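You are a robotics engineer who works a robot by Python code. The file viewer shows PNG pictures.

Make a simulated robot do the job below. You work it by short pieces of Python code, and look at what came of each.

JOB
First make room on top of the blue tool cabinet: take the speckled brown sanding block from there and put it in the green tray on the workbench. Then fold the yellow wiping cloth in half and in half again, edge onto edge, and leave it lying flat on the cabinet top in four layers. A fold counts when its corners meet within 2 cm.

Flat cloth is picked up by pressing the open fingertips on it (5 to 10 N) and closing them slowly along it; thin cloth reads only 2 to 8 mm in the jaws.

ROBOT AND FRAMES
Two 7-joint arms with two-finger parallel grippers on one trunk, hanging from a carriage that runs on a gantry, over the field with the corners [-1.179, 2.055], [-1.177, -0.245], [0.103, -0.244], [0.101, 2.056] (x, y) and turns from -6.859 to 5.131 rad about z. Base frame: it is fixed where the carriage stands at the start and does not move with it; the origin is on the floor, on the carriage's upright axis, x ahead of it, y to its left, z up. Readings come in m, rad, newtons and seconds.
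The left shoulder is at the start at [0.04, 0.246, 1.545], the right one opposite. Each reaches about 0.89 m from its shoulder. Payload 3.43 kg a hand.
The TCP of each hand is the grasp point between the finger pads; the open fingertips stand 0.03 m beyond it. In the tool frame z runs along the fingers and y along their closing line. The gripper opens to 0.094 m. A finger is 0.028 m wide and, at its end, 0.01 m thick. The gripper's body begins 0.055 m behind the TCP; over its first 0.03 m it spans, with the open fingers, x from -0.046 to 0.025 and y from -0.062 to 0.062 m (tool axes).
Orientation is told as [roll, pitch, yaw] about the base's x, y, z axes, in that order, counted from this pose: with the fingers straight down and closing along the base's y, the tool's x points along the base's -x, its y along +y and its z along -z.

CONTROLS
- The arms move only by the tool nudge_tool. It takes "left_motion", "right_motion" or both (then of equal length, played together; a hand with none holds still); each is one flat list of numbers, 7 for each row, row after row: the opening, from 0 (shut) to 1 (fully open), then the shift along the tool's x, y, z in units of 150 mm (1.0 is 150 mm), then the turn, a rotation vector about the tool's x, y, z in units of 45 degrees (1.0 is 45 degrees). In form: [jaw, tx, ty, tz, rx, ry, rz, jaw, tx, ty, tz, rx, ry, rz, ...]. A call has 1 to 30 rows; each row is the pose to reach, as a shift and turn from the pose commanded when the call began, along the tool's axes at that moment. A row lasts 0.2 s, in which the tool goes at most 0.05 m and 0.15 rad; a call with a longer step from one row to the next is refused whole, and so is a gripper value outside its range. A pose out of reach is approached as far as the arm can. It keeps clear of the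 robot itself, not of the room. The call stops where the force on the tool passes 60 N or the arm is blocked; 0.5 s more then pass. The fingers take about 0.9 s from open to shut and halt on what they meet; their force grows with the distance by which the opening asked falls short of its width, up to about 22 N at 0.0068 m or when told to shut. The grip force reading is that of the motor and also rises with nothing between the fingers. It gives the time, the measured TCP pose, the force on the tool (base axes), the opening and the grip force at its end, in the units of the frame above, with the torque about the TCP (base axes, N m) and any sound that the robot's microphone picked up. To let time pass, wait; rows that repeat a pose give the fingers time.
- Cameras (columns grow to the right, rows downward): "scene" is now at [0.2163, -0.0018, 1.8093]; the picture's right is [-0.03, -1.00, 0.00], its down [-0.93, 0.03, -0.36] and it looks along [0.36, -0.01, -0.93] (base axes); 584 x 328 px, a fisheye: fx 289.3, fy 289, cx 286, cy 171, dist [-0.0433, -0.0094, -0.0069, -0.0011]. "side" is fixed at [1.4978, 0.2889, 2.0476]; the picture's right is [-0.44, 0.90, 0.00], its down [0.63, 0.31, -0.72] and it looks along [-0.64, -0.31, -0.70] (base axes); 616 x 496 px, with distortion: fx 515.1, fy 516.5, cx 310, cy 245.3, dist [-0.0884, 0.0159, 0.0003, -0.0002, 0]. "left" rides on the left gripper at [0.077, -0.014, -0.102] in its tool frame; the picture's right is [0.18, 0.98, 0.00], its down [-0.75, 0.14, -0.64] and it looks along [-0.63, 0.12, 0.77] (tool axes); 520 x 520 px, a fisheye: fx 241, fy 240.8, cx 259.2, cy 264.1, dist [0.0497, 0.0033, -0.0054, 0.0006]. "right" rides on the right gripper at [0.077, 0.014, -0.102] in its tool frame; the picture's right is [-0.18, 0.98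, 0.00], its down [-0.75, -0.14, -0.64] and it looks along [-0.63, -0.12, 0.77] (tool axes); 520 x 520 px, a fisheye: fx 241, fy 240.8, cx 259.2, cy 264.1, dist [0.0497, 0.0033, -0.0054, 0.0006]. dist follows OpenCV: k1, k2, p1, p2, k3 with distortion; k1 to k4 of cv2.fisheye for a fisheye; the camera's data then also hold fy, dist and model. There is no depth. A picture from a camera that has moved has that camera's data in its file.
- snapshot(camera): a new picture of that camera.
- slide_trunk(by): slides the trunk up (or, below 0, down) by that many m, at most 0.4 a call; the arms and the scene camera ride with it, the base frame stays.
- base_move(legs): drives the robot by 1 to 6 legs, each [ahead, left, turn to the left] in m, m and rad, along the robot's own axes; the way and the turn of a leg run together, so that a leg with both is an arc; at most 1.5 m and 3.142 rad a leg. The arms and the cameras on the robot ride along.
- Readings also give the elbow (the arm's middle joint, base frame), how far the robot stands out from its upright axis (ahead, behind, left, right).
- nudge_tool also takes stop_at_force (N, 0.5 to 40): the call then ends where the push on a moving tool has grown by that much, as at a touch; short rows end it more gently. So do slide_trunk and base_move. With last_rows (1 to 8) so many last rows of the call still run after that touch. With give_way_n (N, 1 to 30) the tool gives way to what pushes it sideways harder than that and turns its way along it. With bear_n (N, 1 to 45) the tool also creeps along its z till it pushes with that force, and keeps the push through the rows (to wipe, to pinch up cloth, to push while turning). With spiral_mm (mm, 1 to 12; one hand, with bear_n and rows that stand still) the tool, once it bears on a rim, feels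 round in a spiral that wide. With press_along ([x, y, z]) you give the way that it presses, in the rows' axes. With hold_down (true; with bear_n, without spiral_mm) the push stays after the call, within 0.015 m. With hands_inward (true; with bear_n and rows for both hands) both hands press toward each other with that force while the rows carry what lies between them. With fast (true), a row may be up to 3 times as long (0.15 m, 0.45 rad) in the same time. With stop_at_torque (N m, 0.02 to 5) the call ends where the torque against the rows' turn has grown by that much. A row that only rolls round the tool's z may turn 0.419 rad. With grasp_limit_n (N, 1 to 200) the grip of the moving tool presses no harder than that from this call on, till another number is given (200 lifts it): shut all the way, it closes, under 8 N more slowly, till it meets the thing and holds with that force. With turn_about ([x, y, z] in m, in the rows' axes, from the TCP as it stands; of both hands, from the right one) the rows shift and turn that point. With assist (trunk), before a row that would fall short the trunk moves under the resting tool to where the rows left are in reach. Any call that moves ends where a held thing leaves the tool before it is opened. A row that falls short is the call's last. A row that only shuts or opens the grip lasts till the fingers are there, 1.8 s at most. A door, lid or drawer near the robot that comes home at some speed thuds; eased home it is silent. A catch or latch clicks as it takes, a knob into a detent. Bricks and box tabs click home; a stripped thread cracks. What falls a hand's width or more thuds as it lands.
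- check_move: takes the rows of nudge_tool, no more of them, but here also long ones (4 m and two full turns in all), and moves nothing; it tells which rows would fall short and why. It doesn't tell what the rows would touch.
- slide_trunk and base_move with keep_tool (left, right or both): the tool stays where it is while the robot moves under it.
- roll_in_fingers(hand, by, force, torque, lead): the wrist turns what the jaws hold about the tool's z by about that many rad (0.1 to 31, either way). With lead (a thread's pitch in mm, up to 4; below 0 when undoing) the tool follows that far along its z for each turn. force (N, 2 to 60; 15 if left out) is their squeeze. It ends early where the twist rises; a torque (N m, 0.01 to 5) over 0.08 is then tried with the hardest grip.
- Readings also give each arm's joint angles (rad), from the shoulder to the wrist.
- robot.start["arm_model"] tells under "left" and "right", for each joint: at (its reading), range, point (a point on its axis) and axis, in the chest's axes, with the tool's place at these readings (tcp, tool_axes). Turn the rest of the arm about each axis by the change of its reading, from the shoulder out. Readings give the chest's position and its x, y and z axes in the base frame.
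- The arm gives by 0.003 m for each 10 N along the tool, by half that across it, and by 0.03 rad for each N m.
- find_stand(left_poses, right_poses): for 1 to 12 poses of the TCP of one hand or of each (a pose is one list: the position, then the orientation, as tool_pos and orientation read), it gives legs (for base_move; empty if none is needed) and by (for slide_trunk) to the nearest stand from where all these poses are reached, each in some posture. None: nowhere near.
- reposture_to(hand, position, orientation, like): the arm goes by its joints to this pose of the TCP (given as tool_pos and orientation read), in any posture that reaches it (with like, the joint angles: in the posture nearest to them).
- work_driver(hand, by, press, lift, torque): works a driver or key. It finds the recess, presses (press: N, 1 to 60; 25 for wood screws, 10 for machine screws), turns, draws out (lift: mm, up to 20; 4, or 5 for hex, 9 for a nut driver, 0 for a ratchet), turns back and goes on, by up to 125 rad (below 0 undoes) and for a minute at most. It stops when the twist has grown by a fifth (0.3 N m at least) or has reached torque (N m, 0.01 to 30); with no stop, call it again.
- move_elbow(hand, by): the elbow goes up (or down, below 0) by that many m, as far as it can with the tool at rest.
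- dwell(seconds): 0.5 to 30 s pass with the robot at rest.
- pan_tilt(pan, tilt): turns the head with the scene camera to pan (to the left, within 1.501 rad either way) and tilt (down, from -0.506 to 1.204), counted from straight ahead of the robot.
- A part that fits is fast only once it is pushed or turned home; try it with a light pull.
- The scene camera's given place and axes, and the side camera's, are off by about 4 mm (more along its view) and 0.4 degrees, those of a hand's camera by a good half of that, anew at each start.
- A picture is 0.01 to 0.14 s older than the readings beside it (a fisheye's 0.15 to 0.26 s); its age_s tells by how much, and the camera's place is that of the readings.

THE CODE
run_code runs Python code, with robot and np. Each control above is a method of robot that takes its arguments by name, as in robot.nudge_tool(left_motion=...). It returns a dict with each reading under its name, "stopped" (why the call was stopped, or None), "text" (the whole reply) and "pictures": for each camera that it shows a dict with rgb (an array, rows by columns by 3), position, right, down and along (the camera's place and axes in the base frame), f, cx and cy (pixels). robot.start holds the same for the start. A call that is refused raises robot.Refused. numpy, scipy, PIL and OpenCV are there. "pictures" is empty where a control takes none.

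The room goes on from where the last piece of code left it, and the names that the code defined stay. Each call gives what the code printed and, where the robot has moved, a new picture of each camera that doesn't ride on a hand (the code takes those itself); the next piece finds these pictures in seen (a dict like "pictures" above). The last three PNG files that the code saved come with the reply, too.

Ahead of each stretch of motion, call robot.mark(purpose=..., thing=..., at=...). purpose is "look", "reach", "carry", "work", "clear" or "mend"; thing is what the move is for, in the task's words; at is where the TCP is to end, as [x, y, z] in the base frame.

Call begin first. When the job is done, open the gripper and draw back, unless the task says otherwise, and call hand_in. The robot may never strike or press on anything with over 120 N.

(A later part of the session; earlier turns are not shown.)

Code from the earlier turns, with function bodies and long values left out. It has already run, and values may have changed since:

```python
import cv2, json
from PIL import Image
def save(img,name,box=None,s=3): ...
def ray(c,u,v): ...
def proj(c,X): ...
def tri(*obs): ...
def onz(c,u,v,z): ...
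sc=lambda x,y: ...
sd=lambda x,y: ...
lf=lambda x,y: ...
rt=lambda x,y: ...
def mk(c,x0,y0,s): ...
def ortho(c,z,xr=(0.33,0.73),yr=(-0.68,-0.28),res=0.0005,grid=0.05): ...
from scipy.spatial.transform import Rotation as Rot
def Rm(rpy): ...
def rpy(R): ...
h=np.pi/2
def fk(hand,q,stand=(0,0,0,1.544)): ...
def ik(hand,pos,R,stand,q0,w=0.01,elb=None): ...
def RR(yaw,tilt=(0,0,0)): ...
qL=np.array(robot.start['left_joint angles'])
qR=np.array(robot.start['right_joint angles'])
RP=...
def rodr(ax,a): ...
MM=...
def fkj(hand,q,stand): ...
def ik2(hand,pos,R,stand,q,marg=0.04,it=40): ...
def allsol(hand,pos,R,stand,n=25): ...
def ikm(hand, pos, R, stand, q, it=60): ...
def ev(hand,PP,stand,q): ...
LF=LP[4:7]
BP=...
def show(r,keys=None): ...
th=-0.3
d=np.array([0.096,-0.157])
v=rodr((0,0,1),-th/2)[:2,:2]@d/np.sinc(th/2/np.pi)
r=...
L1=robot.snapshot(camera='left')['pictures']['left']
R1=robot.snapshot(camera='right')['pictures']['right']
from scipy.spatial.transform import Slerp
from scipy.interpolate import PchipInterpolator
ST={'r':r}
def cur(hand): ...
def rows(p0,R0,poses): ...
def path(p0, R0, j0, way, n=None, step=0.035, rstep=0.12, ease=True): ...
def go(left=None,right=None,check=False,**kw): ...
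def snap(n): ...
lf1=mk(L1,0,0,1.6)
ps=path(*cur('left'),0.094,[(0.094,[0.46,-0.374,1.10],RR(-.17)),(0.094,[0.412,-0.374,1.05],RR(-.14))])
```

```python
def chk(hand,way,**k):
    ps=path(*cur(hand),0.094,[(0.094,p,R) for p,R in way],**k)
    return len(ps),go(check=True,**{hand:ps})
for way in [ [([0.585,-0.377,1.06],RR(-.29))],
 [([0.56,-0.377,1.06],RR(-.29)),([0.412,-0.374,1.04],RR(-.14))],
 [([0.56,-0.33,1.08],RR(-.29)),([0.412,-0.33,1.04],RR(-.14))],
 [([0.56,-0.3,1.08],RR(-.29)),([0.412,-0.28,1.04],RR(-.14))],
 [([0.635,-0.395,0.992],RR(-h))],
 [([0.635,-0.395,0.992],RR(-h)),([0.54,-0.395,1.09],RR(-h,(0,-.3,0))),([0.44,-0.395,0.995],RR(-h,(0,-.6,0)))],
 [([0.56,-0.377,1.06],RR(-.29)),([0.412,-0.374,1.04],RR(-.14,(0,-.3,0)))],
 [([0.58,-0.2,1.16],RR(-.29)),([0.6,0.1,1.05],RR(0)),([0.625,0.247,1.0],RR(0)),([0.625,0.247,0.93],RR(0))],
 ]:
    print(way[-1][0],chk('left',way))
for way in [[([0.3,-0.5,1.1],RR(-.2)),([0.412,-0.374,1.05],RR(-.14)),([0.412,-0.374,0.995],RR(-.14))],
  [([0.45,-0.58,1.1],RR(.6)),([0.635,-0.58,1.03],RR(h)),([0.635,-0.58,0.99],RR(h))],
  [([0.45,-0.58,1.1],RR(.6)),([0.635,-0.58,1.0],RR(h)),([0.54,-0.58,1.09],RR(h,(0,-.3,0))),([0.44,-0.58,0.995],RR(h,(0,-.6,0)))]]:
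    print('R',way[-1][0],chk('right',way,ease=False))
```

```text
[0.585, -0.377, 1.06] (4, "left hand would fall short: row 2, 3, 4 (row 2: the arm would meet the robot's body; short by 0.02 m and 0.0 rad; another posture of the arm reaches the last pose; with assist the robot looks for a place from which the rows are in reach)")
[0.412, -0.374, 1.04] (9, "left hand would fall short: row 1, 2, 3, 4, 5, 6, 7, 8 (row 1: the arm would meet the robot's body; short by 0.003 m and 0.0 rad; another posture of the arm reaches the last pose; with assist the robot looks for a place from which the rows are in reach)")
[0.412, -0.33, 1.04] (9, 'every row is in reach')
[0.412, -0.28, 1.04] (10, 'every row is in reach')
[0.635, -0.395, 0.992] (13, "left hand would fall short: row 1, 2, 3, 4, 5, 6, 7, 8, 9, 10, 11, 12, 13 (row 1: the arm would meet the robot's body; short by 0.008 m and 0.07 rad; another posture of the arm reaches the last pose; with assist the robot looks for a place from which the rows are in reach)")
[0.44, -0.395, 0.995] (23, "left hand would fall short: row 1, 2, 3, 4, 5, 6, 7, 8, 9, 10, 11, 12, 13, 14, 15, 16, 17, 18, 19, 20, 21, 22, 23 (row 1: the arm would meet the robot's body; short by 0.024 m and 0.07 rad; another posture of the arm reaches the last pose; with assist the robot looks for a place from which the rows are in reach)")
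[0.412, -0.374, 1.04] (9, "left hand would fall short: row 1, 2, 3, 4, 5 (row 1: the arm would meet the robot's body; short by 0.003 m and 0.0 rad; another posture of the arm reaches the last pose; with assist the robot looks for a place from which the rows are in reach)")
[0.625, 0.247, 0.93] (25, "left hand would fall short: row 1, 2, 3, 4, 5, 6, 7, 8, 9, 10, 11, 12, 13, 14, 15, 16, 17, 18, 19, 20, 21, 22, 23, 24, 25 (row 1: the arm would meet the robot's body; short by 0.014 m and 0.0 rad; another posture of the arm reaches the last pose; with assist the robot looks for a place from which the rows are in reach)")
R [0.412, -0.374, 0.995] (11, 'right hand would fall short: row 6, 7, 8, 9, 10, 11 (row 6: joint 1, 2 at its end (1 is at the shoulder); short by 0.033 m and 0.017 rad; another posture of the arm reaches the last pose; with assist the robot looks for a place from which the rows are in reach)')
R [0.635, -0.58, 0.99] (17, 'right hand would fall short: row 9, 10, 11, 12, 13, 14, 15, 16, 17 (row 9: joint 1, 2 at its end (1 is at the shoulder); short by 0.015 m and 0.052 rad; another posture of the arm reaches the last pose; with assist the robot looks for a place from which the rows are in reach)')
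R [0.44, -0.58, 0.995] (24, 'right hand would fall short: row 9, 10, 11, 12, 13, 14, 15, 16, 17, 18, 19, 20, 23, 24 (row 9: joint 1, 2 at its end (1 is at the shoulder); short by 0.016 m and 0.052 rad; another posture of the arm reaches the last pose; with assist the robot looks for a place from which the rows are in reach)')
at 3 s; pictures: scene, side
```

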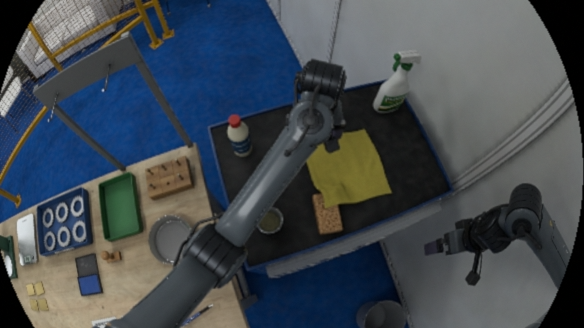

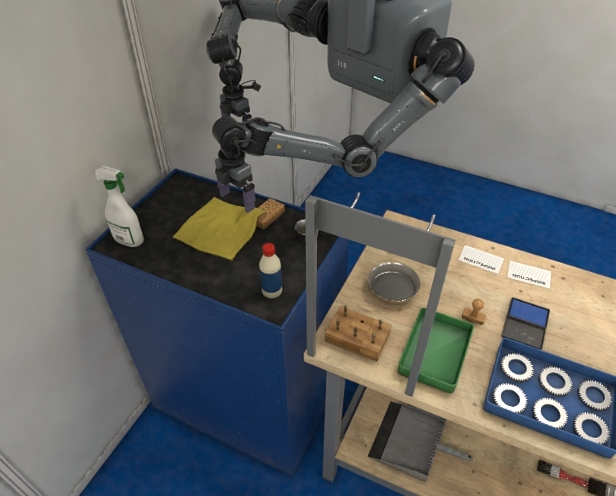

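```python
A=[([0.53,-0.335,1.11],RR(-.25)),([0.43,-0.355,1.06],RR(-.16)),([0.412,-0.374,1.03],RR(-.14))]
B=A+[([0.412,-0.374,0.995],RR(-.14))]
for way in [A,B,
  B+[([0.39,-0.325,1.01],RR(-.14)),([0.42,-0.3,1.05],RR(-.14)),([0.5,-0.2,1.06],RR(-.1)),([0.58,-0.03,1.05],RR(0)),([0.62,0.15,1.03],RR(0)),([0.625,0.247,1.0],RR(0)),([0.625,0.247,0.93],RR(0))],
  A[:1]+[([0.6,-0.33,1.06],RR(-1.)),([0.635,-0.395,0.992],RR(-h))],
  A[:1]+[([0.6,-0.33,1.06],RR(-1.)),([0.635,-0.395,0.992],RR(-h)),([0.54,-0.395,1.09],RR(-h,(0,-.3,0))),([0.44,-0.395,0.995],RR(-h,(0,-.6,0)))]]:
    print(way[-1][0],chk('left',way,step=0.045,ease=False))
```

```text
[0.412, -0.374, 1.03] (6, "left hand would fall short: row 6 (row 6: the arm would meet the robot's body; short by 0.04 m and 0.017 rad; another posture of the arm reaches the last pose; with assist the robot looks for a place from which the rows are in reach)")
[0.412, -0.374, 0.995] (7, "left hand would fall short: row 6, 7 (row 6: the arm would meet the robot's body; short by 0.039 m and 0.017 rad; another posture of the arm reaches the last pose; with assist the robot looks for a place from which the rows are in reach)")
[0.625, 0.247, 0.93] (24, "left hand would fall short: row 1, 5, 6, 13, 16, 17, 18, 19, 20, 21, 22, 23, 24 (row 1: the arm would meet the robot's body; short by 0.011 m and 0.0 rad; another posture of the arm reaches the last pose; with assist the robot looks for a place from which the rows are in reach)")
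[0.635, -0.395, 0.992] (13, "left hand would fall short: row 1, 4, 5, 6, 7, 8, 9, 10, 11, 12, 13 (row 1: the arm would meet the robot's body; short by 0.035 m and 0.017 rad; another posture of the arm reaches the last pose; with assist the robot looks for a place from which the rows are in reach)")
[0.44, -0.395, 0.995] (20, "left hand would fall short: row 1, 4, 5, 6, 7, 8, 9, 10, 11, 12, 13, 14, 15, 16, 17, 18, 19 (row 1: the arm would meet the robot's body; short by 0.033 m and 0.017 rad; another posture of the arm reaches the last pose; with assist the robot looks for a place from which the rows are in reach)")
at 3 s; pictures: scene, side
```

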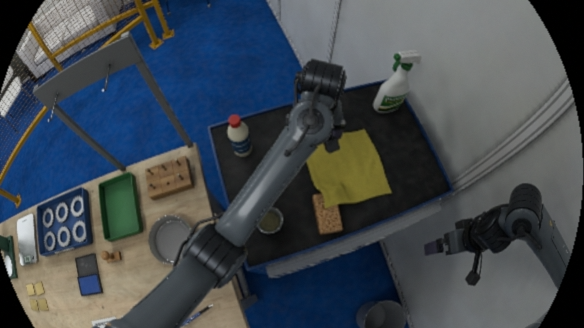

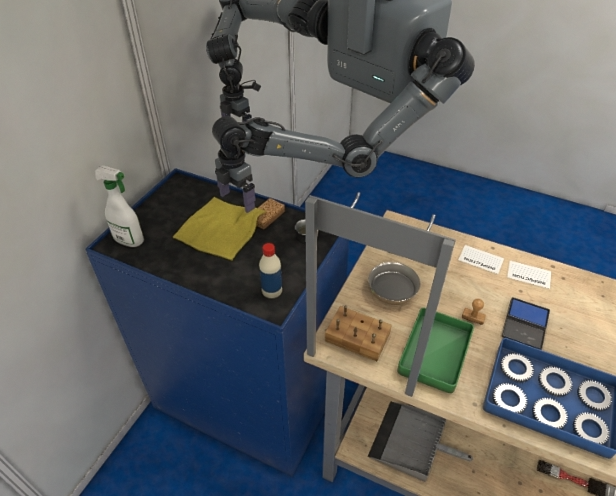

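```python
def stand_now():
    r=ST['r'];b=r['robot x, y, heading'];c=r['chest position'];return (c[0],c[1],b[2],c[2])
st=stand_now();q0=np.array(ST['r']['left_joint angles']);print(st,fkj('left',q0,st)[0])
def one(hand,way,**k):
    ps=path(*cur(hand),0.094,[(0.094,p,R) for p,R in way],**k)
    t=go(check=True,**{hand:ps});q=np.array(ST['r'][hand+'_joint angles'])
    print(t)
    for i,(j,p,R) in enumerate(ps):
        q,e,m,pts=ikm(hand,p,R,st,q,25);print('  ',i+1,p,round(e,3),q.round(2))
one('left',[([0.56,-0.33,1.08],RR(-.29)),([0.412,-0.33,1.04],RR(-.14)),([0.412,-0.374,1.03],RR(-.14)),([0.412,-0.374,0.995],RR(-.14))],step=0.025)
one('left',[([0.56,-0.33,1.08],RR(-.29)),([0.6,-0.33,1.0],RR(-.29)),([0.635,-0.395,1.0],RR(-.29))],step=0.025)
```

```text
(0.0983, -0.1582, -0.293, 1.476) [ 0.585 -0.379  1.165]
left hand would fall short: row 13, 14, 15, 16 (row 13: the arm would meet the robot's body; short by 0.008 m and 0.0 rad; another posture of the arm reaches the last pose; with assist the robot looks for a place from which the rows are in reach)
   1 [ 0.584 -0.368  1.147] 0.0 [ 0.58 -0.31 -0.51  1.32  0.12 -1.97  0.48]
   2 [ 0.582 -0.357  1.131] 0.0 [ 0.54 -0.28 -0.52  1.35  0.13 -1.96  0.47]
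   3 [ 0.578 -0.346  1.115] 0.0 [ 0.5  -0.26 -0.53  1.38  0.14 -1.94  0.46]
   4 [ 0.572 -0.337  1.099] 0.0 [ 0.46 -0.23 -0.54  1.41  0.16 -1.92  0.44]
   5 [ 0.564 -0.331  1.085] 0.0 [ 0.43 -0.21 -0.56  1.43  0.18 -1.9   0.42]
   6 [ 0.552 -0.33   1.074] 0.0 [ 0.4  -0.2  -0.6   1.44  0.22 -1.89  0.43]
   7 [ 0.526 -0.33   1.066] 0.0 [ 0.35 -0.18 -0.65  1.5   0.25 -1.89  0.48]
   8 [ 0.491 -0.33   1.059] 0.0 [ 0.29 -0.15 -0.73  1.57  0.26 -1.9   0.56]
   9 [ 0.456 -0.33   1.053] 0.0 [ 0.24 -0.13 -0.8   1.64  0.26 -1.9   0.66]
   10 [ 0.428 -0.33   1.047] 0.0 [ 0.2  -0.11 -0.85  1.68  0.25 -1.9   0.74]
   11 [ 0.413 -0.33   1.042] 0.0 [ 0.18 -0.1  -0.88  1.7   0.24 -1.89  0.8 ]
   12 [ 0.412 -0.339  1.037] 0.0 [ 0.19 -0.11 -0.89  1.66  0.25 -1.88  0.81]
   13 [ 0.412 -0.366  1.034] 0.0 [ 0.22 -0.17 -0.9   1.56  0.26 -1.84  0.82]
   14 [ 0.412 -0.374  1.028] 0.0 [ 0.23 -0.19 -0.91  1.52  0.27 -1.82  0.81]
   15 [ 0.412 -0.374  1.014] 0.0 [ 0.22 -0.19 -0.91  1.49  0.27 -1.78  0.8 ]
   16 [ 0.412 -0.374  0.995] 0.0 [ 0.21 -0.2  -0.9   1.44  0.27 -1.73  0.8 ]
left hand would fall short: row 7, 8, 9, 10, 11, 12, 13 (row 7: the arm would meet the robot's body; short by 0.011 m and 0.0 rad; another posture of the arm reaches the last pose; with assist the robot looks for a place from which the rows are in reach)
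   1 [ 0.577 -0.367  1.151] 0.0 [ 0.56 -0.32 -0.5   1.35  0.06 -1.99  0.53]
   2 [ 0.571 -0.356  1.138] 0.0 [ 0.52 -0.29 -0.51  1.4   0.05 -1.99  0.54]
   3 [ 0.565 -0.345  1.123] 0.0 [ 0.47 -0.27 -0.52  1.43  0.05 -1.97  0.53]
   4 [ 0.562 -0.336  1.106] 0.0 [ 0.44 -0.24 -0.53  1.45  0.08 -1.95  0.5 ]
   5 [ 0.56  -0.33   1.085] 0.0 [ 0.41 -0.22 -0.55  1.44  0.12 -1.91  0.47]
   6 [ 0.563 -0.33   1.06 ] 0.0 [ 0.4  -0.21 -0.55  1.39  0.16 -1.84  0.44]
   7 [ 0.575 -0.33   1.03 ] 0.0 [ 0.41 -0.22 -0.53  1.28  0.17 -1.75  0.41]
   8 [ 0.59  -0.33   1.006] 0.0 [ 0.44 -0.23 -0.49  1.17  0.15 -1.67  0.4 ]
   9 [ 0.602 -0.33   1.   ] 0.0 [ 0.47 -0.24 -0.46  1.11  0.12 -1.63  0.4 ]
   10 [ 0.612 -0.341  1.   ] 0.0 [ 0.52 -0.27 -0.44  1.02  0.07 -1.6   0.43]
   11 [ 0.621 -0.358  1.   ] 0.0 [ 0.59 -0.3  -0.41  0.9  -0.03 -1.56  0.54]
   12 [ 0.628 -0.377  1.   ] 0.0 [ 0.7  -0.32 -0.39  0.73 -0.27 -1.48  0.77]
   13 [ 0.635 -0.395  1.   ] 0.0 [ 0.89 -0.35 -0.41  0.42 -0.46 -1.33  0.98]
at 3 s; pictures: scene, side
```

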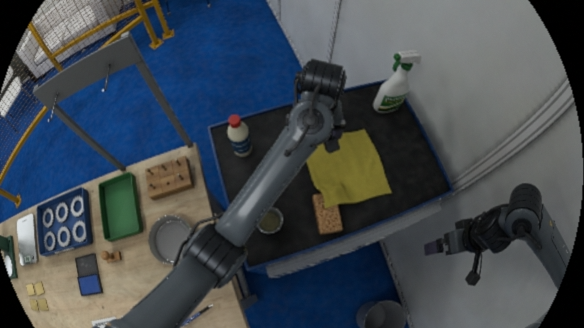

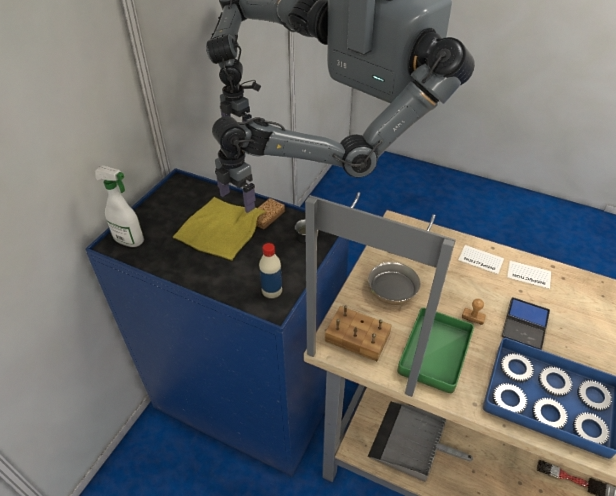

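```python
def ev2(hand,PP,stand,q,verbose=False):
    E=0;M=9;Y=9;Bd=9
    for n,p,R in PP:
        q,e,m,pts=ikm(hand,np.array(p),R,stand,q,40);E=max(E,e);M=min(M,m);Y=min(Y,pts[3][1]);Bd=min(Bd,q[1]+0.08+0.35*min(q[0],.9))
        if verbose: print('    ',n,round(e,4),round(m,2),q.round(2),pts[3])
    return '%s m%.2f b%.2f y%.2f'%('ok' if E<.002 else 'NO',M,Bd,Y)
def arcP(y,yaw): return [('far',[0.635,y,0.992],RR(yaw)),('a',[0.61,y,1.05],RR(yaw,(0,-.2,0))),('top',[0.53,y,1.08],RR(yaw,(0,-.45,0))),('near',[0.44,y,0.99],RR(yaw,(0,-.6,0)))]
for st_ in [(0.1,y,hd,z) for y in(-0.24,-0.22) for hd in(-0.4,-0.45,-0.52) for z in(1.42,1.45,1.48)]:
    print(st_,'Ldown',ev2('left',arcP(-.395,-h),st_,[.6,-.1,-.4,1.2,0,-1.8,-.7]),'| Lout',ev2('left',arcP(-.395,-h),st_,[1.7,.1,-2,1.2,-1.1,.1,1.6]),'| Rdown',ev2('right',arcP(-.58,h),st_,[.57,.06,-.12,1.2,.4,-1.8,-2.1]),'| Rout',ev2('right',arcP(-.58,h),st_,[1.7,.4,-2.2,1.2,-1,.3,.6]),'| elbow now',fkj('right',qR,st_)[2][3][1].round(3))
```

```text
(0.1, -0.24, -0.4, 1.42) Ldown ok m0.09 b0.09 y-0.15 | Lout ok m0.03 b0.02 y-0.28 | Rdown ok m0.24 b-0.14 y-0.52 | Rout ok m0.36 b0.37 y-0.80 | elbow now -0.796
(0.1, -0.24, -0.4, 1.45) Ldown ok m0.16 b0.08 y-0.15 | Lout ok m0.08 b0.07 y-0.27 | Rdown ok m0.22 b-0.08 y-0.51 | Rout ok m0.31 b0.31 y-0.80 | elbow now -0.796
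(0.1, -0.24, -0.4, 1.48) Ldown ok m0.24 b0.09 y-0.15 | Lout ok m0.10 b0.09 y-0.26 | Rdown ok m0.22 b-0.07 y-0.51 | Rout ok m0.13 b0.23 y-0.79 | elbow now -0.796
(0.1, -0.24, -0.45, 1.42) Ldown ok m0.08 b0.11 y-0.15 | Lout ok m0.08 b0.08 y-0.29 | Rdown ok m0.19 b-0.15 y-0.51 | Rout ok m0.24 b0.23 y-0.80 | elbow now -0.786
(0.1, -0.24, -0.45, 1.45) Ldown ok m0.15 b0.10 y-0.15 | Lout ok m0.09 b0.09 y-0.28 | Rdown ok m0.18 b-0.10 y-0.51 | Rout ok m0.10 b0.17 y-0.79 | elbow now -0.786
(0.1, -0.24, -0.45, 1.48) Ldown ok m0.22 b0.10 y-0.15 | Lout ok m0.11 b0.11 y-0.28 | Rdown ok m0.18 b-0.07 y-0.51 | Rout NO m0.00 b0.12 y-0.58 | elbow now -0.786
(0.1, -0.24, -0.52, 1.42) Ldown ok m0.06 b0.13 y-0.15 | Lout ok m0.10 b0.10 y-0.31 | Rdown ok m0.13 b-0.17 y-0.51 | Rout NO m0.00 b0.08 y-0.79 | elbow now -0.77
(0.1, -0.24, -0.52, 1.45) Ldown ok m0.13 b0.13 y-0.15 | Lout ok m0.11 b0.11 y-0.31 | Rdown ok m0.13 b-0.10 y-0.52 | Rout NO m0.00 b0.06 y-0.59 | elbow now -0.77
(0.1, -0.24, -0.52, 1.48) Ldown ok m0.21 b0.13 y-0.15 | Lout ok m0.11 b0.13 y-0.30 | Rdown ok m0.13 b-0.03 y-0.52 | Rout NO m0.00 b0.06 y-0.58 | elbow now -0.77
(0.1, -0.22, -0.4, 1.42) Ldown ok m0.10 b0.07 y-0.15 | Lout ok m0.01 b0.00 y-0.27 | Rdown ok m0.25 b-0.10 y-0.50 | Rout ok m0.35 b0.38 y-0.79 | elbow now -0.776
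(0.1, -0.22, -0.4, 1.45) Ldown ok m0.17 b0.07 y-0.14 | Lout ok m0.02 b0.01 y-0.26 | Rdown ok m0.24 b-0.07 y-0.50 | Rout ok m0.27 b0.31 y-0.78 | elbow now -0.776
(0.1, -0.22, -0.4, 1.48) Ldown ok m0.23 b0.08 y-0.14 | Lout ok m0.08 b0.08 y-0.24 | Rdown ok m0.23 b-0.06 y-0.50 | Rout ok m0.07 b0.23 y-0.77 | elbow now -0.776
(0.1, -0.22, -0.45, 1.42) Ldown ok m0.08 b0.10 y-0.14 | Lout ok m0.06 b0.05 y-0.27 | Rdown ok m0.21 b-0.12 y-0.50 | Rout ok m0.21 b0.24 y-0.78 | elbow now -0.766
(0.1, -0.22, -0.45, 1.45) Ldown ok m0.15 b0.09 y-0.14 | Lout ok m0.08 b0.07 y-0.27 | Rdown ok m0.20 b-0.07 y-0.50 | Rout ok m0.03 b0.18 y-0.77 | elbow now -0.766
(0.1, -0.22, -0.45, 1.48) Ldown ok m0.23 b0.10 y-0.14 | Lout ok m0.10 b0.09 y-0.26 | Rdown ok m0.19 b-0.06 y-0.50 | Rout NO m0.00 b0.12 y-0.58 | elbow now -0.766
(0.1, -0.22, -0.52, 1.42) Ldown ok m0.06 b0.13 y-0.14 | Lout ok m0.09 b0.09 y-0.29 | Rdown ok m0.15 b-0.12 y-0.50 | Rout NO m0.00 b0.08 y-0.59 | elbow now -0.75
(0.1, -0.22, -0.52, 1.45) Ldown ok m0.13 b0.12 y-0.14 | Lout ok m0.10 b0.09 y-0.29 | Rdown ok m0.15 b-0.09 y-0.51 | Rout NO m0.00 b0.09 y-0.59 | elbow now -0.75
(0.1, -0.22, -0.52, 1.48) Ldown ok m0.21 b0.12 y-0.14 | Lout ok m0.11 b0.11 y-0.28 | Rdown ok m0.14 b-0.04 y-0.51 | Rout NO m0.00 b0.09 y-0.58 | elbow now -0.75
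at 3 s; pictures: none, as the robot has not moved
```

```python
def ikm(hand,pos,R,stand,q,it=60):
    rg=MM[hand]['rg'].copy();q=np.clip(np.array(q,float),rg[:,0]+.02,rg[:,1]-.02)
    for _ in range(it):
        p,Rt,pts,J=fkj(hand,q,stand)
        e=np.r_[pos-p,0.3*cv2.Rodrigues(R@Rt.T)[0].ravel()]
        a=q-rg[:,0];b=rg[:,1]-q
        W=np.minimum(1,np.minimum(a,b)/0.15+0.05)
        Jw=J*W;Ji=(Jw.T@np.linalg.inv(Jw@Jw.T+1e-4*np.eye(6)))*W[:,None]
        a2=a.copy();a2[1]=q[1]+0.08+0.35*min(q[0],.9)
        g=0.15*(np.exp(-np.maximum(a2,-.1)/.15)-np.exp(-b/.15))*(1 if _<it-8 else 0)
        dq=Ji@e+(np.eye(7)-Ji@J)@g
        dq*=min(1,0.3/max(1e-9,np.abs(dq).max()));q=np.clip(q+dq,rg[:,0]+.005,rg[:,1]-.005)
    p,Rt,pts,J=fkj(hand,q,stand);e=np.r_[pos-p,0.3*cv2.Rodrigues(R@Rt.T)[0].ravel()]
    return q,np.linalg.norm(e),min((q-rg[:,0]).min(),(rg[:,1]-q).min()),pts
def arcP(y,yaw): return [('far',[0.635,y,0.992],RR(yaw)),('a',[0.61,y,1.05],RR(yaw,(0,-.1,0))),('top',[0.53,y,1.08],RR(yaw,(0,-.25,0))),('near',[0.44,y,0.99],RR(yaw,(0,-.4,0)))]
BP=[('pre',[0.41,-0.375,1.05],RR(-.14)),('blk',[0.41,-0.375,0.995],RR(-.14)),('out',[0.39,-0.325,1.01],RR(-.14)),('up',[0.42,-0.30,1.05],RR(-.14)),('m1',[0.5,-0.2,1.05],RR(-.1)),('m2',[0.58,-0.03,1.04],RR(0)),('m3',[0.62,0.15,1.02],RR(0)),('m4',[0.625,0.247,1.0],RR(0)),('tray',[0.625,0.247,0.93],RR(0))]
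for z in (1.476,1.52):
    print(ev2('left',BP,(0.1,-0.2,-0.46,z),qL,True))
for z in (1.45,1.476):
  st_=(0.1,-0.2,-0.46,z)
  print('L',ev2('left',arcP(-.395,-h),st_,[.6,-.1,-.4,1.2,0,-1.8,-.7],True))
  print('Rd',ev2('right',arcP(-.58,h),st_,[.57,.06,-.12,1.2,.4,-1.8,-2.1],True))
  print('Ro',ev2('right',arcP(-.58,h),st_,[1.7,.4,-2.2,1.2,-1,.3,.6],True))
print(fkj('right',qR,st_)[2][3],fkj('left',qL,st_)[0])
```

```text
pre 0.0 0.07 [ 0.12 -0.01 -0.79  1.83  0.23 -1.94  0.9 ] [ 0.291 -0.048  1.143]
     blk 0.0 0.22 [ 0.1   0.   -0.82  1.71  0.36 -1.79  0.79] [ 0.285 -0.042  1.141]
     out 0.0 0.16 [ 0.03  0.14 -0.87  1.91  0.43 -1.85  0.78] [0.283 0.01  1.138]
     up 0.0 0.06 [-0.03  0.1  -0.66  2.03  0.17 -1.95  0.83] [0.266 0.01  1.136]
     m1 0.0 0.06 [-0.12  0.13 -0.31  2.1   0.23 -1.95  0.48] [0.25  0.039 1.138]
     m2 0.0 0.07 [-0.16  0.12  0.17  2.04  0.43 -1.93 -0.1 ] [0.245 0.055 1.14 ]
     m3 0.0 0.13 [-0.05  0.15  0.63  1.79  0.52 -1.88 -0.68] [0.284 0.061 1.143]
     m4 0.0 0.22 [ 0.04  0.21  0.87  1.57  0.5  -1.79 -0.92] [0.318 0.072 1.151]
     tray 0.0 0.43 [ 0.12  0.16  0.94  1.37  0.51 -1.57 -0.99] [0.332 0.049 1.15 ]
ok m0.06 b0.11 y-0.05
     pre 0.0 0.18 [ 0.13  0.02 -0.86  1.73  0.45 -1.83  0.74] [ 0.295 -0.042  1.186]
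     blk 0.0 0.34 [ 0.08 -0.02 -0.81  1.59  0.44 -1.67  0.69] [ 0.274 -0.045  1.184]
     out 0.0 0.28 [-0.    0.12 -0.86  1.8   0.5  -1.73  0.69] [0.27  0.008 1.181]
     up 0.0 0.16 [ 0.02  0.17 -0.8   1.92  0.51 -1.84  0.63] [0.286 0.023 1.183]
     m1 0.0 0.16 [-0.09  0.22 -0.46  1.99  0.61 -1.85  0.26] [0.269 0.059 1.185]
     m2 0.0 0.16 [-0.16  0.19  0.04  1.91  0.81 -1.84 -0.34] [0.255 0.071 1.187]
     m3 0.0 0.24 [-0.03  0.15  0.57  1.65  0.82 -1.77 -0.92] [0.291 0.057 1.187]
     m4 0.0 0.35 [ 0.1   0.2   0.85  1.42  0.75 -1.66 -1.16] [0.333 0.062 1.197]
     tray 0.0 0.56 [ 0.22  0.16  1.01  1.18  0.68 -1.4  -1.23] [0.361 0.034 1.202]
ok m0.16 b0.08 y-0.05
     far 0.0 0.24 [ 0.49 -0.16 -0.29  1.17 -0.   -1.69 -0.77] [ 0.381 -0.136  1.171]
     a 0.0 0.19 [ 0.45 -0.1  -0.47  1.44  0.15 -1.82 -0.79] [ 0.377 -0.115  1.159]
     top 0.0 0.1 [ 0.39  0.04 -0.77  1.74  0.19 -1.91 -0.54] [ 0.375 -0.071  1.144]
     near 0.0 0.27 [ 0.4   0.17 -1.22  1.72  0.22 -1.74 -0.15] [ 0.386 -0.035  1.142]
L ok m0.10 b0.09 y-0.14
     far 0.0 0.21 [ 0.8  -0.19 -0.16  0.68  0.18 -1.49 -1.96] [ 0.289 -0.492  1.241]
     a 0.0 0.26 [ 0.61 -0.14 -0.2   1.16  0.21 -1.69 -2.  ] [ 0.245 -0.487  1.194]
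     top 0.0 0.23 [ 0.33 -0.05 -0.23  1.67  0.39 -1.78 -2.17] [ 0.163 -0.478  1.141]
     near 0.0 0.17 [-0.06 -0.24  0.09  1.87  0.06 -1.46 -2.23] [ 0.071 -0.375  1.119]
Rd ok m0.17 b-0.18 y-0.49
     far 0.0058 0.0 [ 1.37 -0.18 -2.56  0.4  -0.84  0.73  0.52] [ 0.347 -0.51   1.36 ]
     a 0.0 0.39 [ 1.58  0.14 -2.17  0.99 -0.96  0.28  0.5 ] [ 0.321 -0.609  1.436]
     top 0.0 0.51 [ 1.65  0.52 -2.06  1.61 -0.92 -0.09  0.62] [ 0.239 -0.704  1.461]
     near 0.0 0.5 [ 1.4   0.78 -2.07  1.85 -0.62 -0.47  0.41] [ 0.156 -0.747  1.391]
Ro NO m0.00 b0.22 y-0.75
     far 0.0 0.24 [ 0.49 -0.16 -0.28  1.1  -0.07 -1.62 -0.72] [ 0.382 -0.135  1.197]
     a 0.0 0.25 [ 0.42 -0.11 -0.44  1.39  0.05 -1.75 -0.72] [ 0.37  -0.113  1.182]
     top 0.0 0.16 [ 0.36  0.04 -0.78  1.7   0.17 -1.84 -0.53] [ 0.368 -0.066  1.166]
     near 0.0 0.34 [ 0.39  0.17 -1.24  1.65  0.23 -1.67 -0.14] [ 0.381 -0.034  1.166]
L ok m0.16 b0.09 y-0.14
     far 0.0 0.21 [ 0.83 -0.19 -0.14  0.54  0.13 -1.39 -1.92] [ 0.296 -0.495  1.276]
     a 0.0 0.26 [ 0.6  -0.14 -0.18  1.1   0.13 -1.62 -1.94] [ 0.242 -0.486  1.217]
     top 0.0 0.3 [ 0.3  -0.08 -0.18  1.64  0.29 -1.71 -2.12] [ 0.157 -0.465  1.163]
     near 0.0 0.28 [-0.04 -0.12  0.15  1.78 -0.61 -1.36 -1.58] [ 0.058 -0.414  1.138]
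Rd ok m0.21 b-0.05 y-0.49
     far 0.0186 0.0 [ 1.24 -0.24 -2.56  0.16 -0.89  0.78  0.42] [ 0.338 -0.483  1.345]
     a 0.0228 0.0 [ 1.31 -0.2  -1.7   0.04 -1.26  0.09 -0.21] [ 0.351 -0.489  1.388]
     top 0.126 0.0 [ 1.35 -0.2  -1.7   0.04 -1.34  0.19 -0.33] [ 0.354 -0.49   1.4  ]
     near 0.2044 0.0 [ 1.12 -0.04 -0.96  0.04 -1.17 -0.26 -0.9 ] [ 0.323 -0.543  1.346]
Ro NO m0.00 b0.15 y-0.54
[-0.117 -0.744  1.433] [ 0.543 -0.498  1.163]
at 3 s; pictures: none, as the robot has not moved
```

```python
robot.mark(purpose='reach',thing='sanding block',at=[0.412,-0.374,0.995])
b=ST['r']['robot x, y, heading'];th=-0.465-b[2];d=np.array([0.098-b[0],-0.2-b[1]])
v=rodr((0,0,1),-(b[2]+th/2))[:2,:2]@d/np.sinc(th/2/np.pi)
r=robot.base_move(legs=[[float(v[0]),float(v[1]),float(th)]]);ST['r']=r;show(r)
st=stand_now()
A=[([0.52,-0.44,1.12],RR(-.36)),([0.43,-0.385,1.07],RR(-.18)),([0.412,-0.374,1.04],RR(-.14))]
B=A+[([0.412,-0.374,0.995],RR(-.14))]
print(chk('left',A));print(chk('left',B))
print(chk('left',B+[(p,R) for n,p,R in BP[2:]],step=0.045,ease=False))
```

```text
stopped None
time_s 4.6
left_tool_pos [0.538, -0.5035, 1.1639]
left_orientation [-0.001, 0.001, -0.47]
left_force [-0.4, -0.5, -0.4]
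left_gripper_width 0.094
left_grip_force 0.1
left_joint angles [0.654, -0.305, -0.604, 1.276, 0.363, -2.0, 0.321]
left_elbow [0.3825, -0.2049, 1.2386]
right_tool_pos [0.1434, -0.6625, 1.1291]
right_orientation [0.001, -0.001, -0.469]
right_force [0.6, -0.3, 0.4]
right_gripper_width 0.0942
right_grip_force 0.1
right_joint angles [-0.578, 1.44, 0.309, 2.403, -1.468, -0.276, 2.334]
right_elbow [-0.1282, -0.7428, 1.4296]
robot x, y, heading [0.0943, -0.1999, -0.47]
chest position [0.0965, -0.2022, 1.4763]
(8, 'every row is in reach')
(10, 'every row is in reach')
(24, "left hand would fall short: row 14, 15, 16, 17, 18, 19, 20, 21, 22, 23, 24 (row 14: the arm would meet the robot's body; short by 0.037 m and 0.017 rad; another posture of the arm reaches the last pose; with assist the robot looks for a place from which the rows are in reach)")
at 5 s; pictures: scene, side
```

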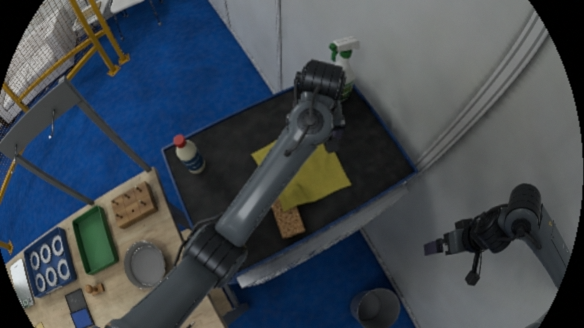

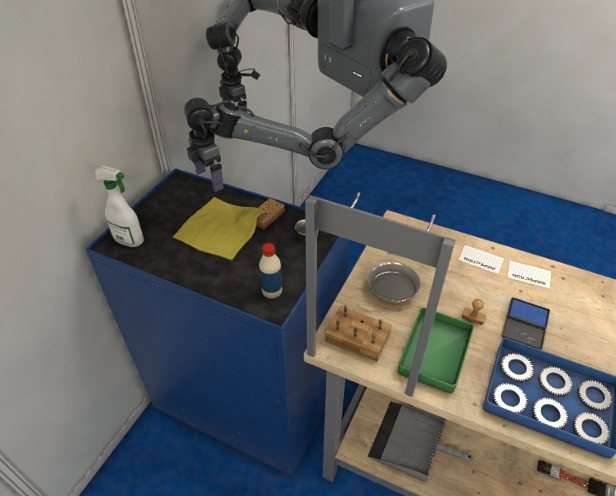

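```python
ps=path(*cur('left'),0.094,[(0.094,p,R) for p,R in A])
r=go(left=ps);show(r,'right')
L2=snap('left')
save(L2['rgb'],'a.png',None,1.8)
Image.fromarray(ortho(L2,0.992,(0.33,0.55),(-0.48,-0.28),0.00025,0.02)).save('b.png')
```

```text
stopped None
time_s 6.7
left_tool_pos [0.4134, -0.3745, 1.0405]
left_orientation [-0.004, -0.003, -0.139]
left_force [0.2, 0.0, 0.1]
left_gripper_width 0.094
left_grip_force 0.1
left_joint angles [0.124, 0.003, -0.789, 1.819, 0.272, -1.911, 0.859]
left_elbow [0.2917, -0.0489, 1.1418]
robot x, y, heading [0.0944, -0.2002, -0.47]
chest position [0.0966, -0.2024, 1.4759]
at 7 s; pictures: scene, side, a.png, b.png
```

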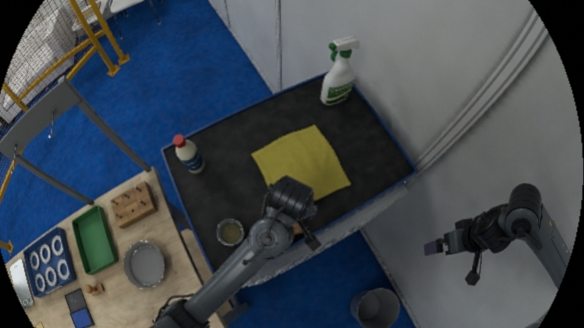

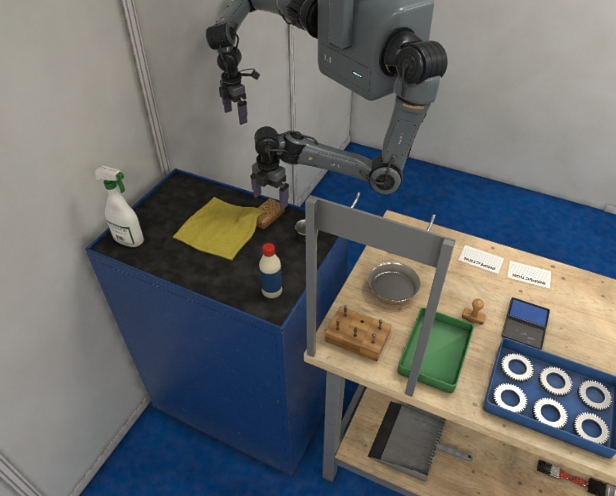

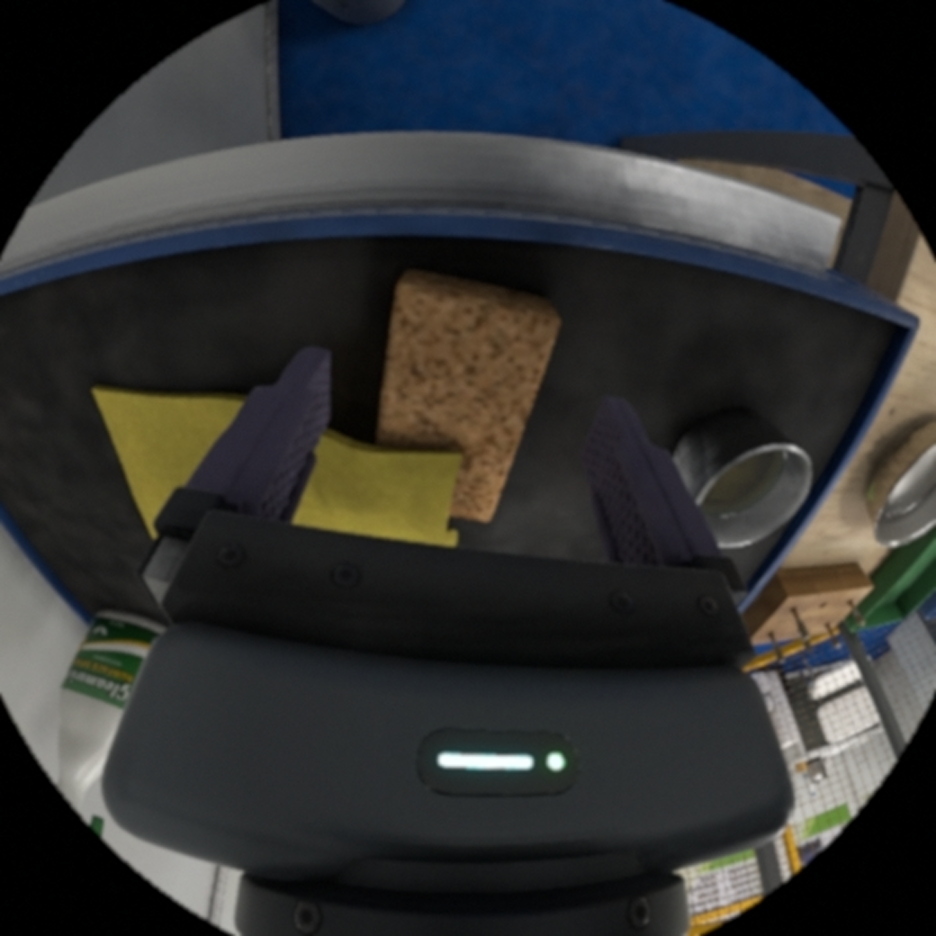

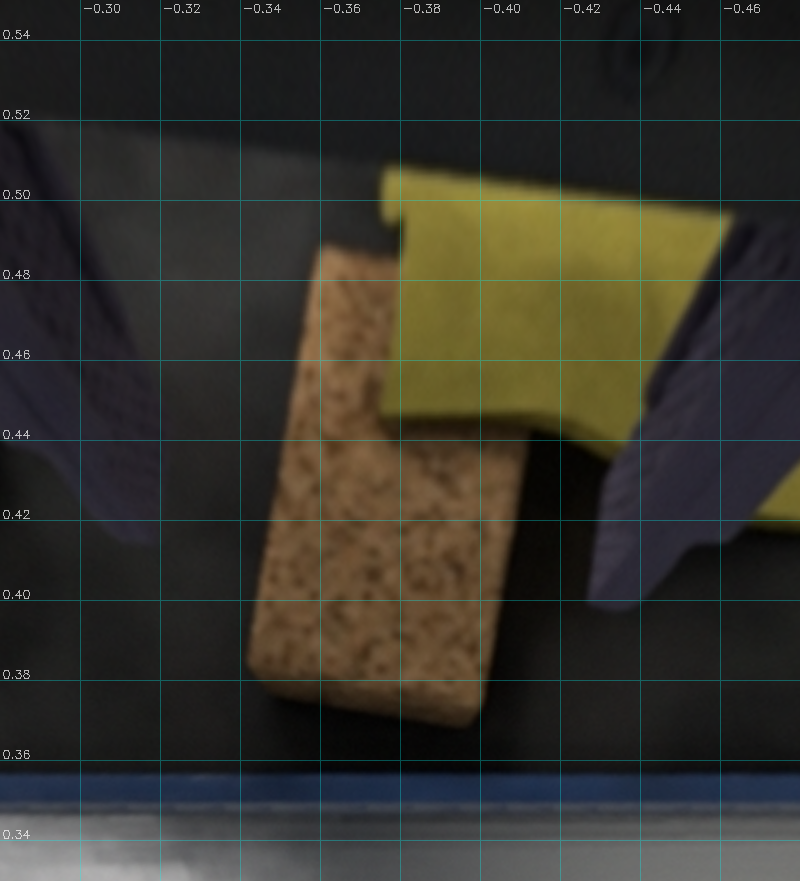

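```python
Rb=RR(-.165);pb=np.array([0.414,-0.377,0.998])
ps=path(*cur('left'),0.094,[(0.082,pb,Rb)],n=4)+[(0.0,pb,Rb)]
r=go(left=ps,grasp_limit_n=15);show(r,'right')
T=[([0.625,0.247,1.0],RR(0)),([0.625,0.247,0.94],RR(0))]
O=[([0.395,-0.32,1.008],RR(-.165))]
for mid in [[([0.45,-0.28,1.05],RR(-.14)),([0.55,-0.2,1.05],RR(-.1)),([0.63,-0.03,1.04],RR(0)),([0.64,0.15,1.02],RR(0))],
            [([0.46,-0.29,1.05],RR(-.14)),([0.56,-0.2,1.05],RR(.2)),([0.66,-0.03,1.04],RR(.3)),([0.66,0.15,1.02],RR(.1))],
            [([0.42,-0.28,1.05],RR(-.14)),([0.5,-0.2,1.05],RR(-.1)),([0.58,-0.03,1.04],RR(0)),([0.62,0.15,1.02],RR(0))]]:
    print(chk('left',O+mid+T))
```

```text
stopped None
time_s 8.8
left_tool_pos [0.4124, -0.3779, 0.9983]
left_orientation [0.003, -0.004, -0.166]
left_force [-0.4, 0.4, -0.6]
left_gripper_width 0.0615
left_grip_force 11.6
left_joint angles [0.094, -0.005, -0.778, 1.719, 0.264, -1.801, 0.824]
left_elbow [0.2829, -0.0473, 1.1407]
robot x, y, heading [0.0944, -0.2002, -0.47]
chest position [0.0965, -0.2024, 1.4759]
(28, "left hand would fall short: row 14, 15, 16, 17, 18, 19, 20, 21, 22, 23, 24, 25, 26, 27, 28 (row 14: the arm would meet the robot's body; short by 0.017 m and 0.017 rad; another posture of the arm reaches the last pose; with assist the robot looks for a place from which the rows are in reach)")
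(29, "left hand would fall short: row 19, 20, 21, 22, 23, 24, 25, 26, 27, 28, 29 (row 19: the arm would meet the robot's body; short by 0.036 m and 0.035 rad; another posture of the arm reaches the last pose; with assist the robot looks for a place from which the rows are in reach)")
(27, "left hand would fall short: row 13, 14, 15, 16, 17, 18, 19, 20, 21, 22, 23, 24, 25, 26, 27 (row 13: the arm would meet the robot's body; short by 0.019 m and 0.017 rad; another posture of the arm reaches the last pose; with assist the robot looks for a place from which the rows are in reach)")
at 9 s; pictures: scene, side
```

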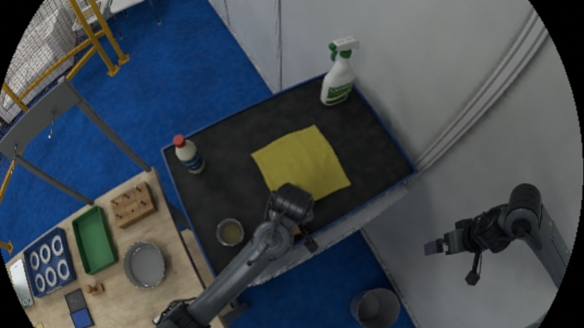

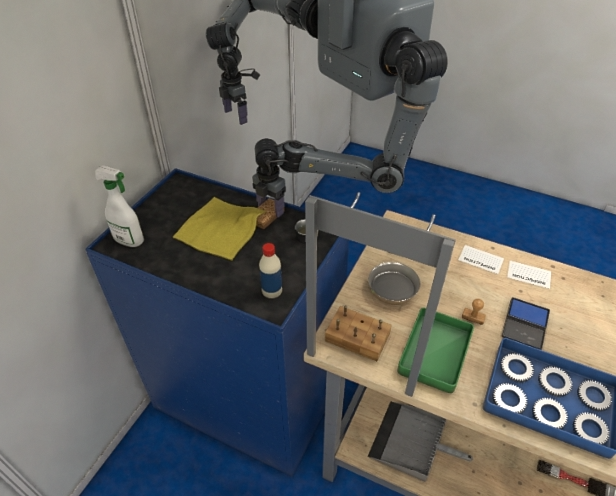

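```python
import re
st=stand_now()
def det(hand,way,verbose=True,**k):
    ps=path(*cur(hand),0,[(0,p,R) for p,R in way],**k)
    t=go(check=True,**{hand:ps});print(len(ps),t[:200])
    m=re.search(r'row (\d+)',t)
    if m and verbose:
        q=np.array(ST['r'][hand+'_joint angles']);n=int(m.group(1))
        for i,(j,p,R) in enumerate(ps[:n]):
            q,e,mm,pts=ikm(hand,p,R,st,q,12)
        print('    fails at',p,q.round(2))
    return ps
for mid in [[([0.46,-0.29,1.05],RR(-.14)),([0.56,-0.2,1.05],RR(.2)),([0.66,-0.03,1.04],RR(.3)),([0.66,0.15,1.02],RR(.1))],
  [([0.46,-0.29,1.05],RR(-.14)),([0.57,-0.2,1.06],RR(.4)),([0.69,-0.06,1.06],RR(.6)),([0.68,0.15,1.04],RR(.3))],
  [([0.46,-0.29,1.05],RR(-.14)),([0.56,-0.2,1.07],RR(.2)),([0.66,-0.03,1.09],RR(.3)),([0.66,0.15,1.06],RR(.1))],
  [([0.46,-0.29,1.05],RR(-.14)),([0.55,-0.2,1.05],RR(0,(0.2,0,0))),([0.62,-0.03,1.04],RR(0,(0.3,0,0))),([0.64,0.15,1.02],RR(0,(.2,0,0)))],
  [([0.46,-0.29,1.05],RR(-.14)),([0.55,-0.2,1.05],RR(0,(-0.2,0,0))),([0.62,-0.03,1.04],RR(0,(-0.3,0,0))),([0.64,0.15,1.02],RR(0,(-.2,0,0)))],
  [([0.46,-0.29,1.05],RR(-.14)),([0.55,-0.2,1.05],RR(0,(0,.1,0))),([0.62,-0.03,1.05],RR(0,(0,.15,0))),([0.64,0.15,1.03],RR(0,(0,.1,0)))],
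  [([0.46,-0.29,1.05],RR(-.14)),([0.55,-0.2,1.05],RR(0,(0,-.3,0))),([0.62,-0.03,1.05],RR(0,(0,-.4,0))),([0.64,0.15,1.03],RR(0,(0,-.2,0)))],
  ]:
    det('left',O+mid+T,n=30)
```

```text
30 left hand would fall short: row 19, 20, 21, 22, 23, 24, 25, 26, 27, 28, 29, 30 (row 19: the arm would meet the robot's body; short by 0.01 m and 0.017 rad; another posture of the arm reaches the last 
    fails at [0.66  0.042 1.033] [ 0.06  0.11  0.48  1.78  0.24 -1.89 -0.02]
30 left hand would fall short: row 21, 22, 23, 24, 25, 26, 27, 28, 29, 30 (row 21: the arm would meet the robot's body; short by 0.012 m and 0.017 rad; another posture of the arm reaches the last pose; w
    fails at [0.684 0.108 1.047] [ 0.15  0.14  0.69  1.69  0.03 -1.9   0.1 ]
30 left hand would fall short: row 13, 14, 15, 16, 17, 18, 19, 20, 21, 22, 23, 24, 25, 26, 27, 28, 29, 30 (row 13: joint 6 at its end (1 is at the shoulder); short by 0.039 m and 0.017 rad; another postu
    fails at [ 0.605 -0.146  1.079] [ 0.06  0.    0.09  1.97 -0.   -2.    0.62]
30 left hand would fall short: row 10, 11, 12, 13, 14, 15, 16, 17, 18, 20, 21, 22, 23, 24, 25, 26, 27, 28, 29 (row 10: joint 6 at its end (1 is at the shoulder); short by 0.025 m and 0.052 rad; another p
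    fails at [ 0.527 -0.231  1.05 ] [ 0.03  0.09 -0.33  1.93 -0.   -2.    0.75]
30 left hand would fall short: row 13, 14, 15, 16, 17, 18, 19, 20, 21, 22, 23, 24, 25, 26, 27, 28, 29, 30 (row 13: the arm would meet the robot's body; short by 0.034 m and 0.017 rad; another posture of 
    fails at [ 0.578 -0.15   1.049] [-0.05  0.01  0.02  1.99  0.68 -1.92 -0.19]
30 left hand would fall short: row 11, 12, 13, 14, 15, 16, 17, 18, 19, 20, 21, 22, 23, 24, 25, 26, 27, 28, 29, 30 (row 11: joint 6 at its end (1 is at the shoulder); short by 0.015 m and 0.017 rad; anoth
    fails at [ 0.547 -0.205  1.05 ] [-0.   -0.05 -0.07  1.94 -0.   -2.    0.53]
30 every row is in reach
at 9 s; pictures: scene, side
```

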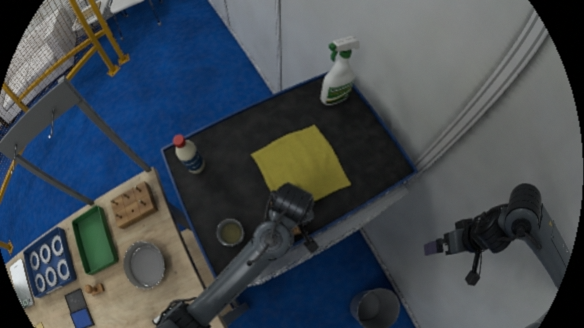

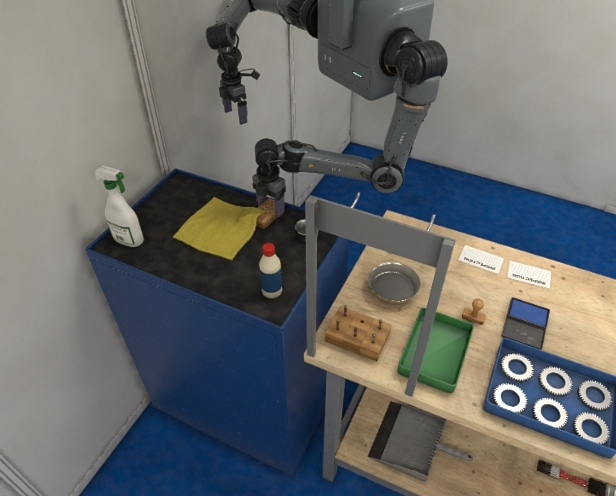

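```python
robot.mark(purpose='carry',thing='sanding block',at=[0.625,0.247,0.937])
ps=path(*cur('left'),0,[(0,[0.409,-0.365,1.004],Rb),(0,[0.404,-0.312,1.008],Rb)],n=7)
r=go(left=ps);show(r,'right')
L3=snap('left');S=snap('scene');D=snap('side')
save(L3['rgb'],'a.png',None,1.8)
save(D['rgb'],'b.png',(150,160,330,290),6)
l2=mk(L2,0,0,1.8)
print('cup',tri(sc(291,653),lf(246,142),lf1(630,82),l2(757,493)))
```

```text
stopped None
time_s 10.6
left_tool_pos [0.4016, -0.3111, 1.0064]
left_orientation [0.006, 0.007, -0.166]
left_force [-0.3, 0.5, -1.6]
left_gripper_width 0.0614
left_grip_force 12.7
left_joint angles [-0.033, 0.124, -0.738, 1.932, 0.272, -1.841, 0.784]
left_elbow [0.263, 0.0127, 1.1351]
robot x, y, heading [0.0944, -0.2001, -0.47]
chest position [0.0965, -0.2023, 1.4759]
cup (array([ 0.462, -0.224,  0.997]), [0.0019, 0.0009, 0.0018, 0.0036])
at 11 s; pictures: scene, side, a.png, b.png
```

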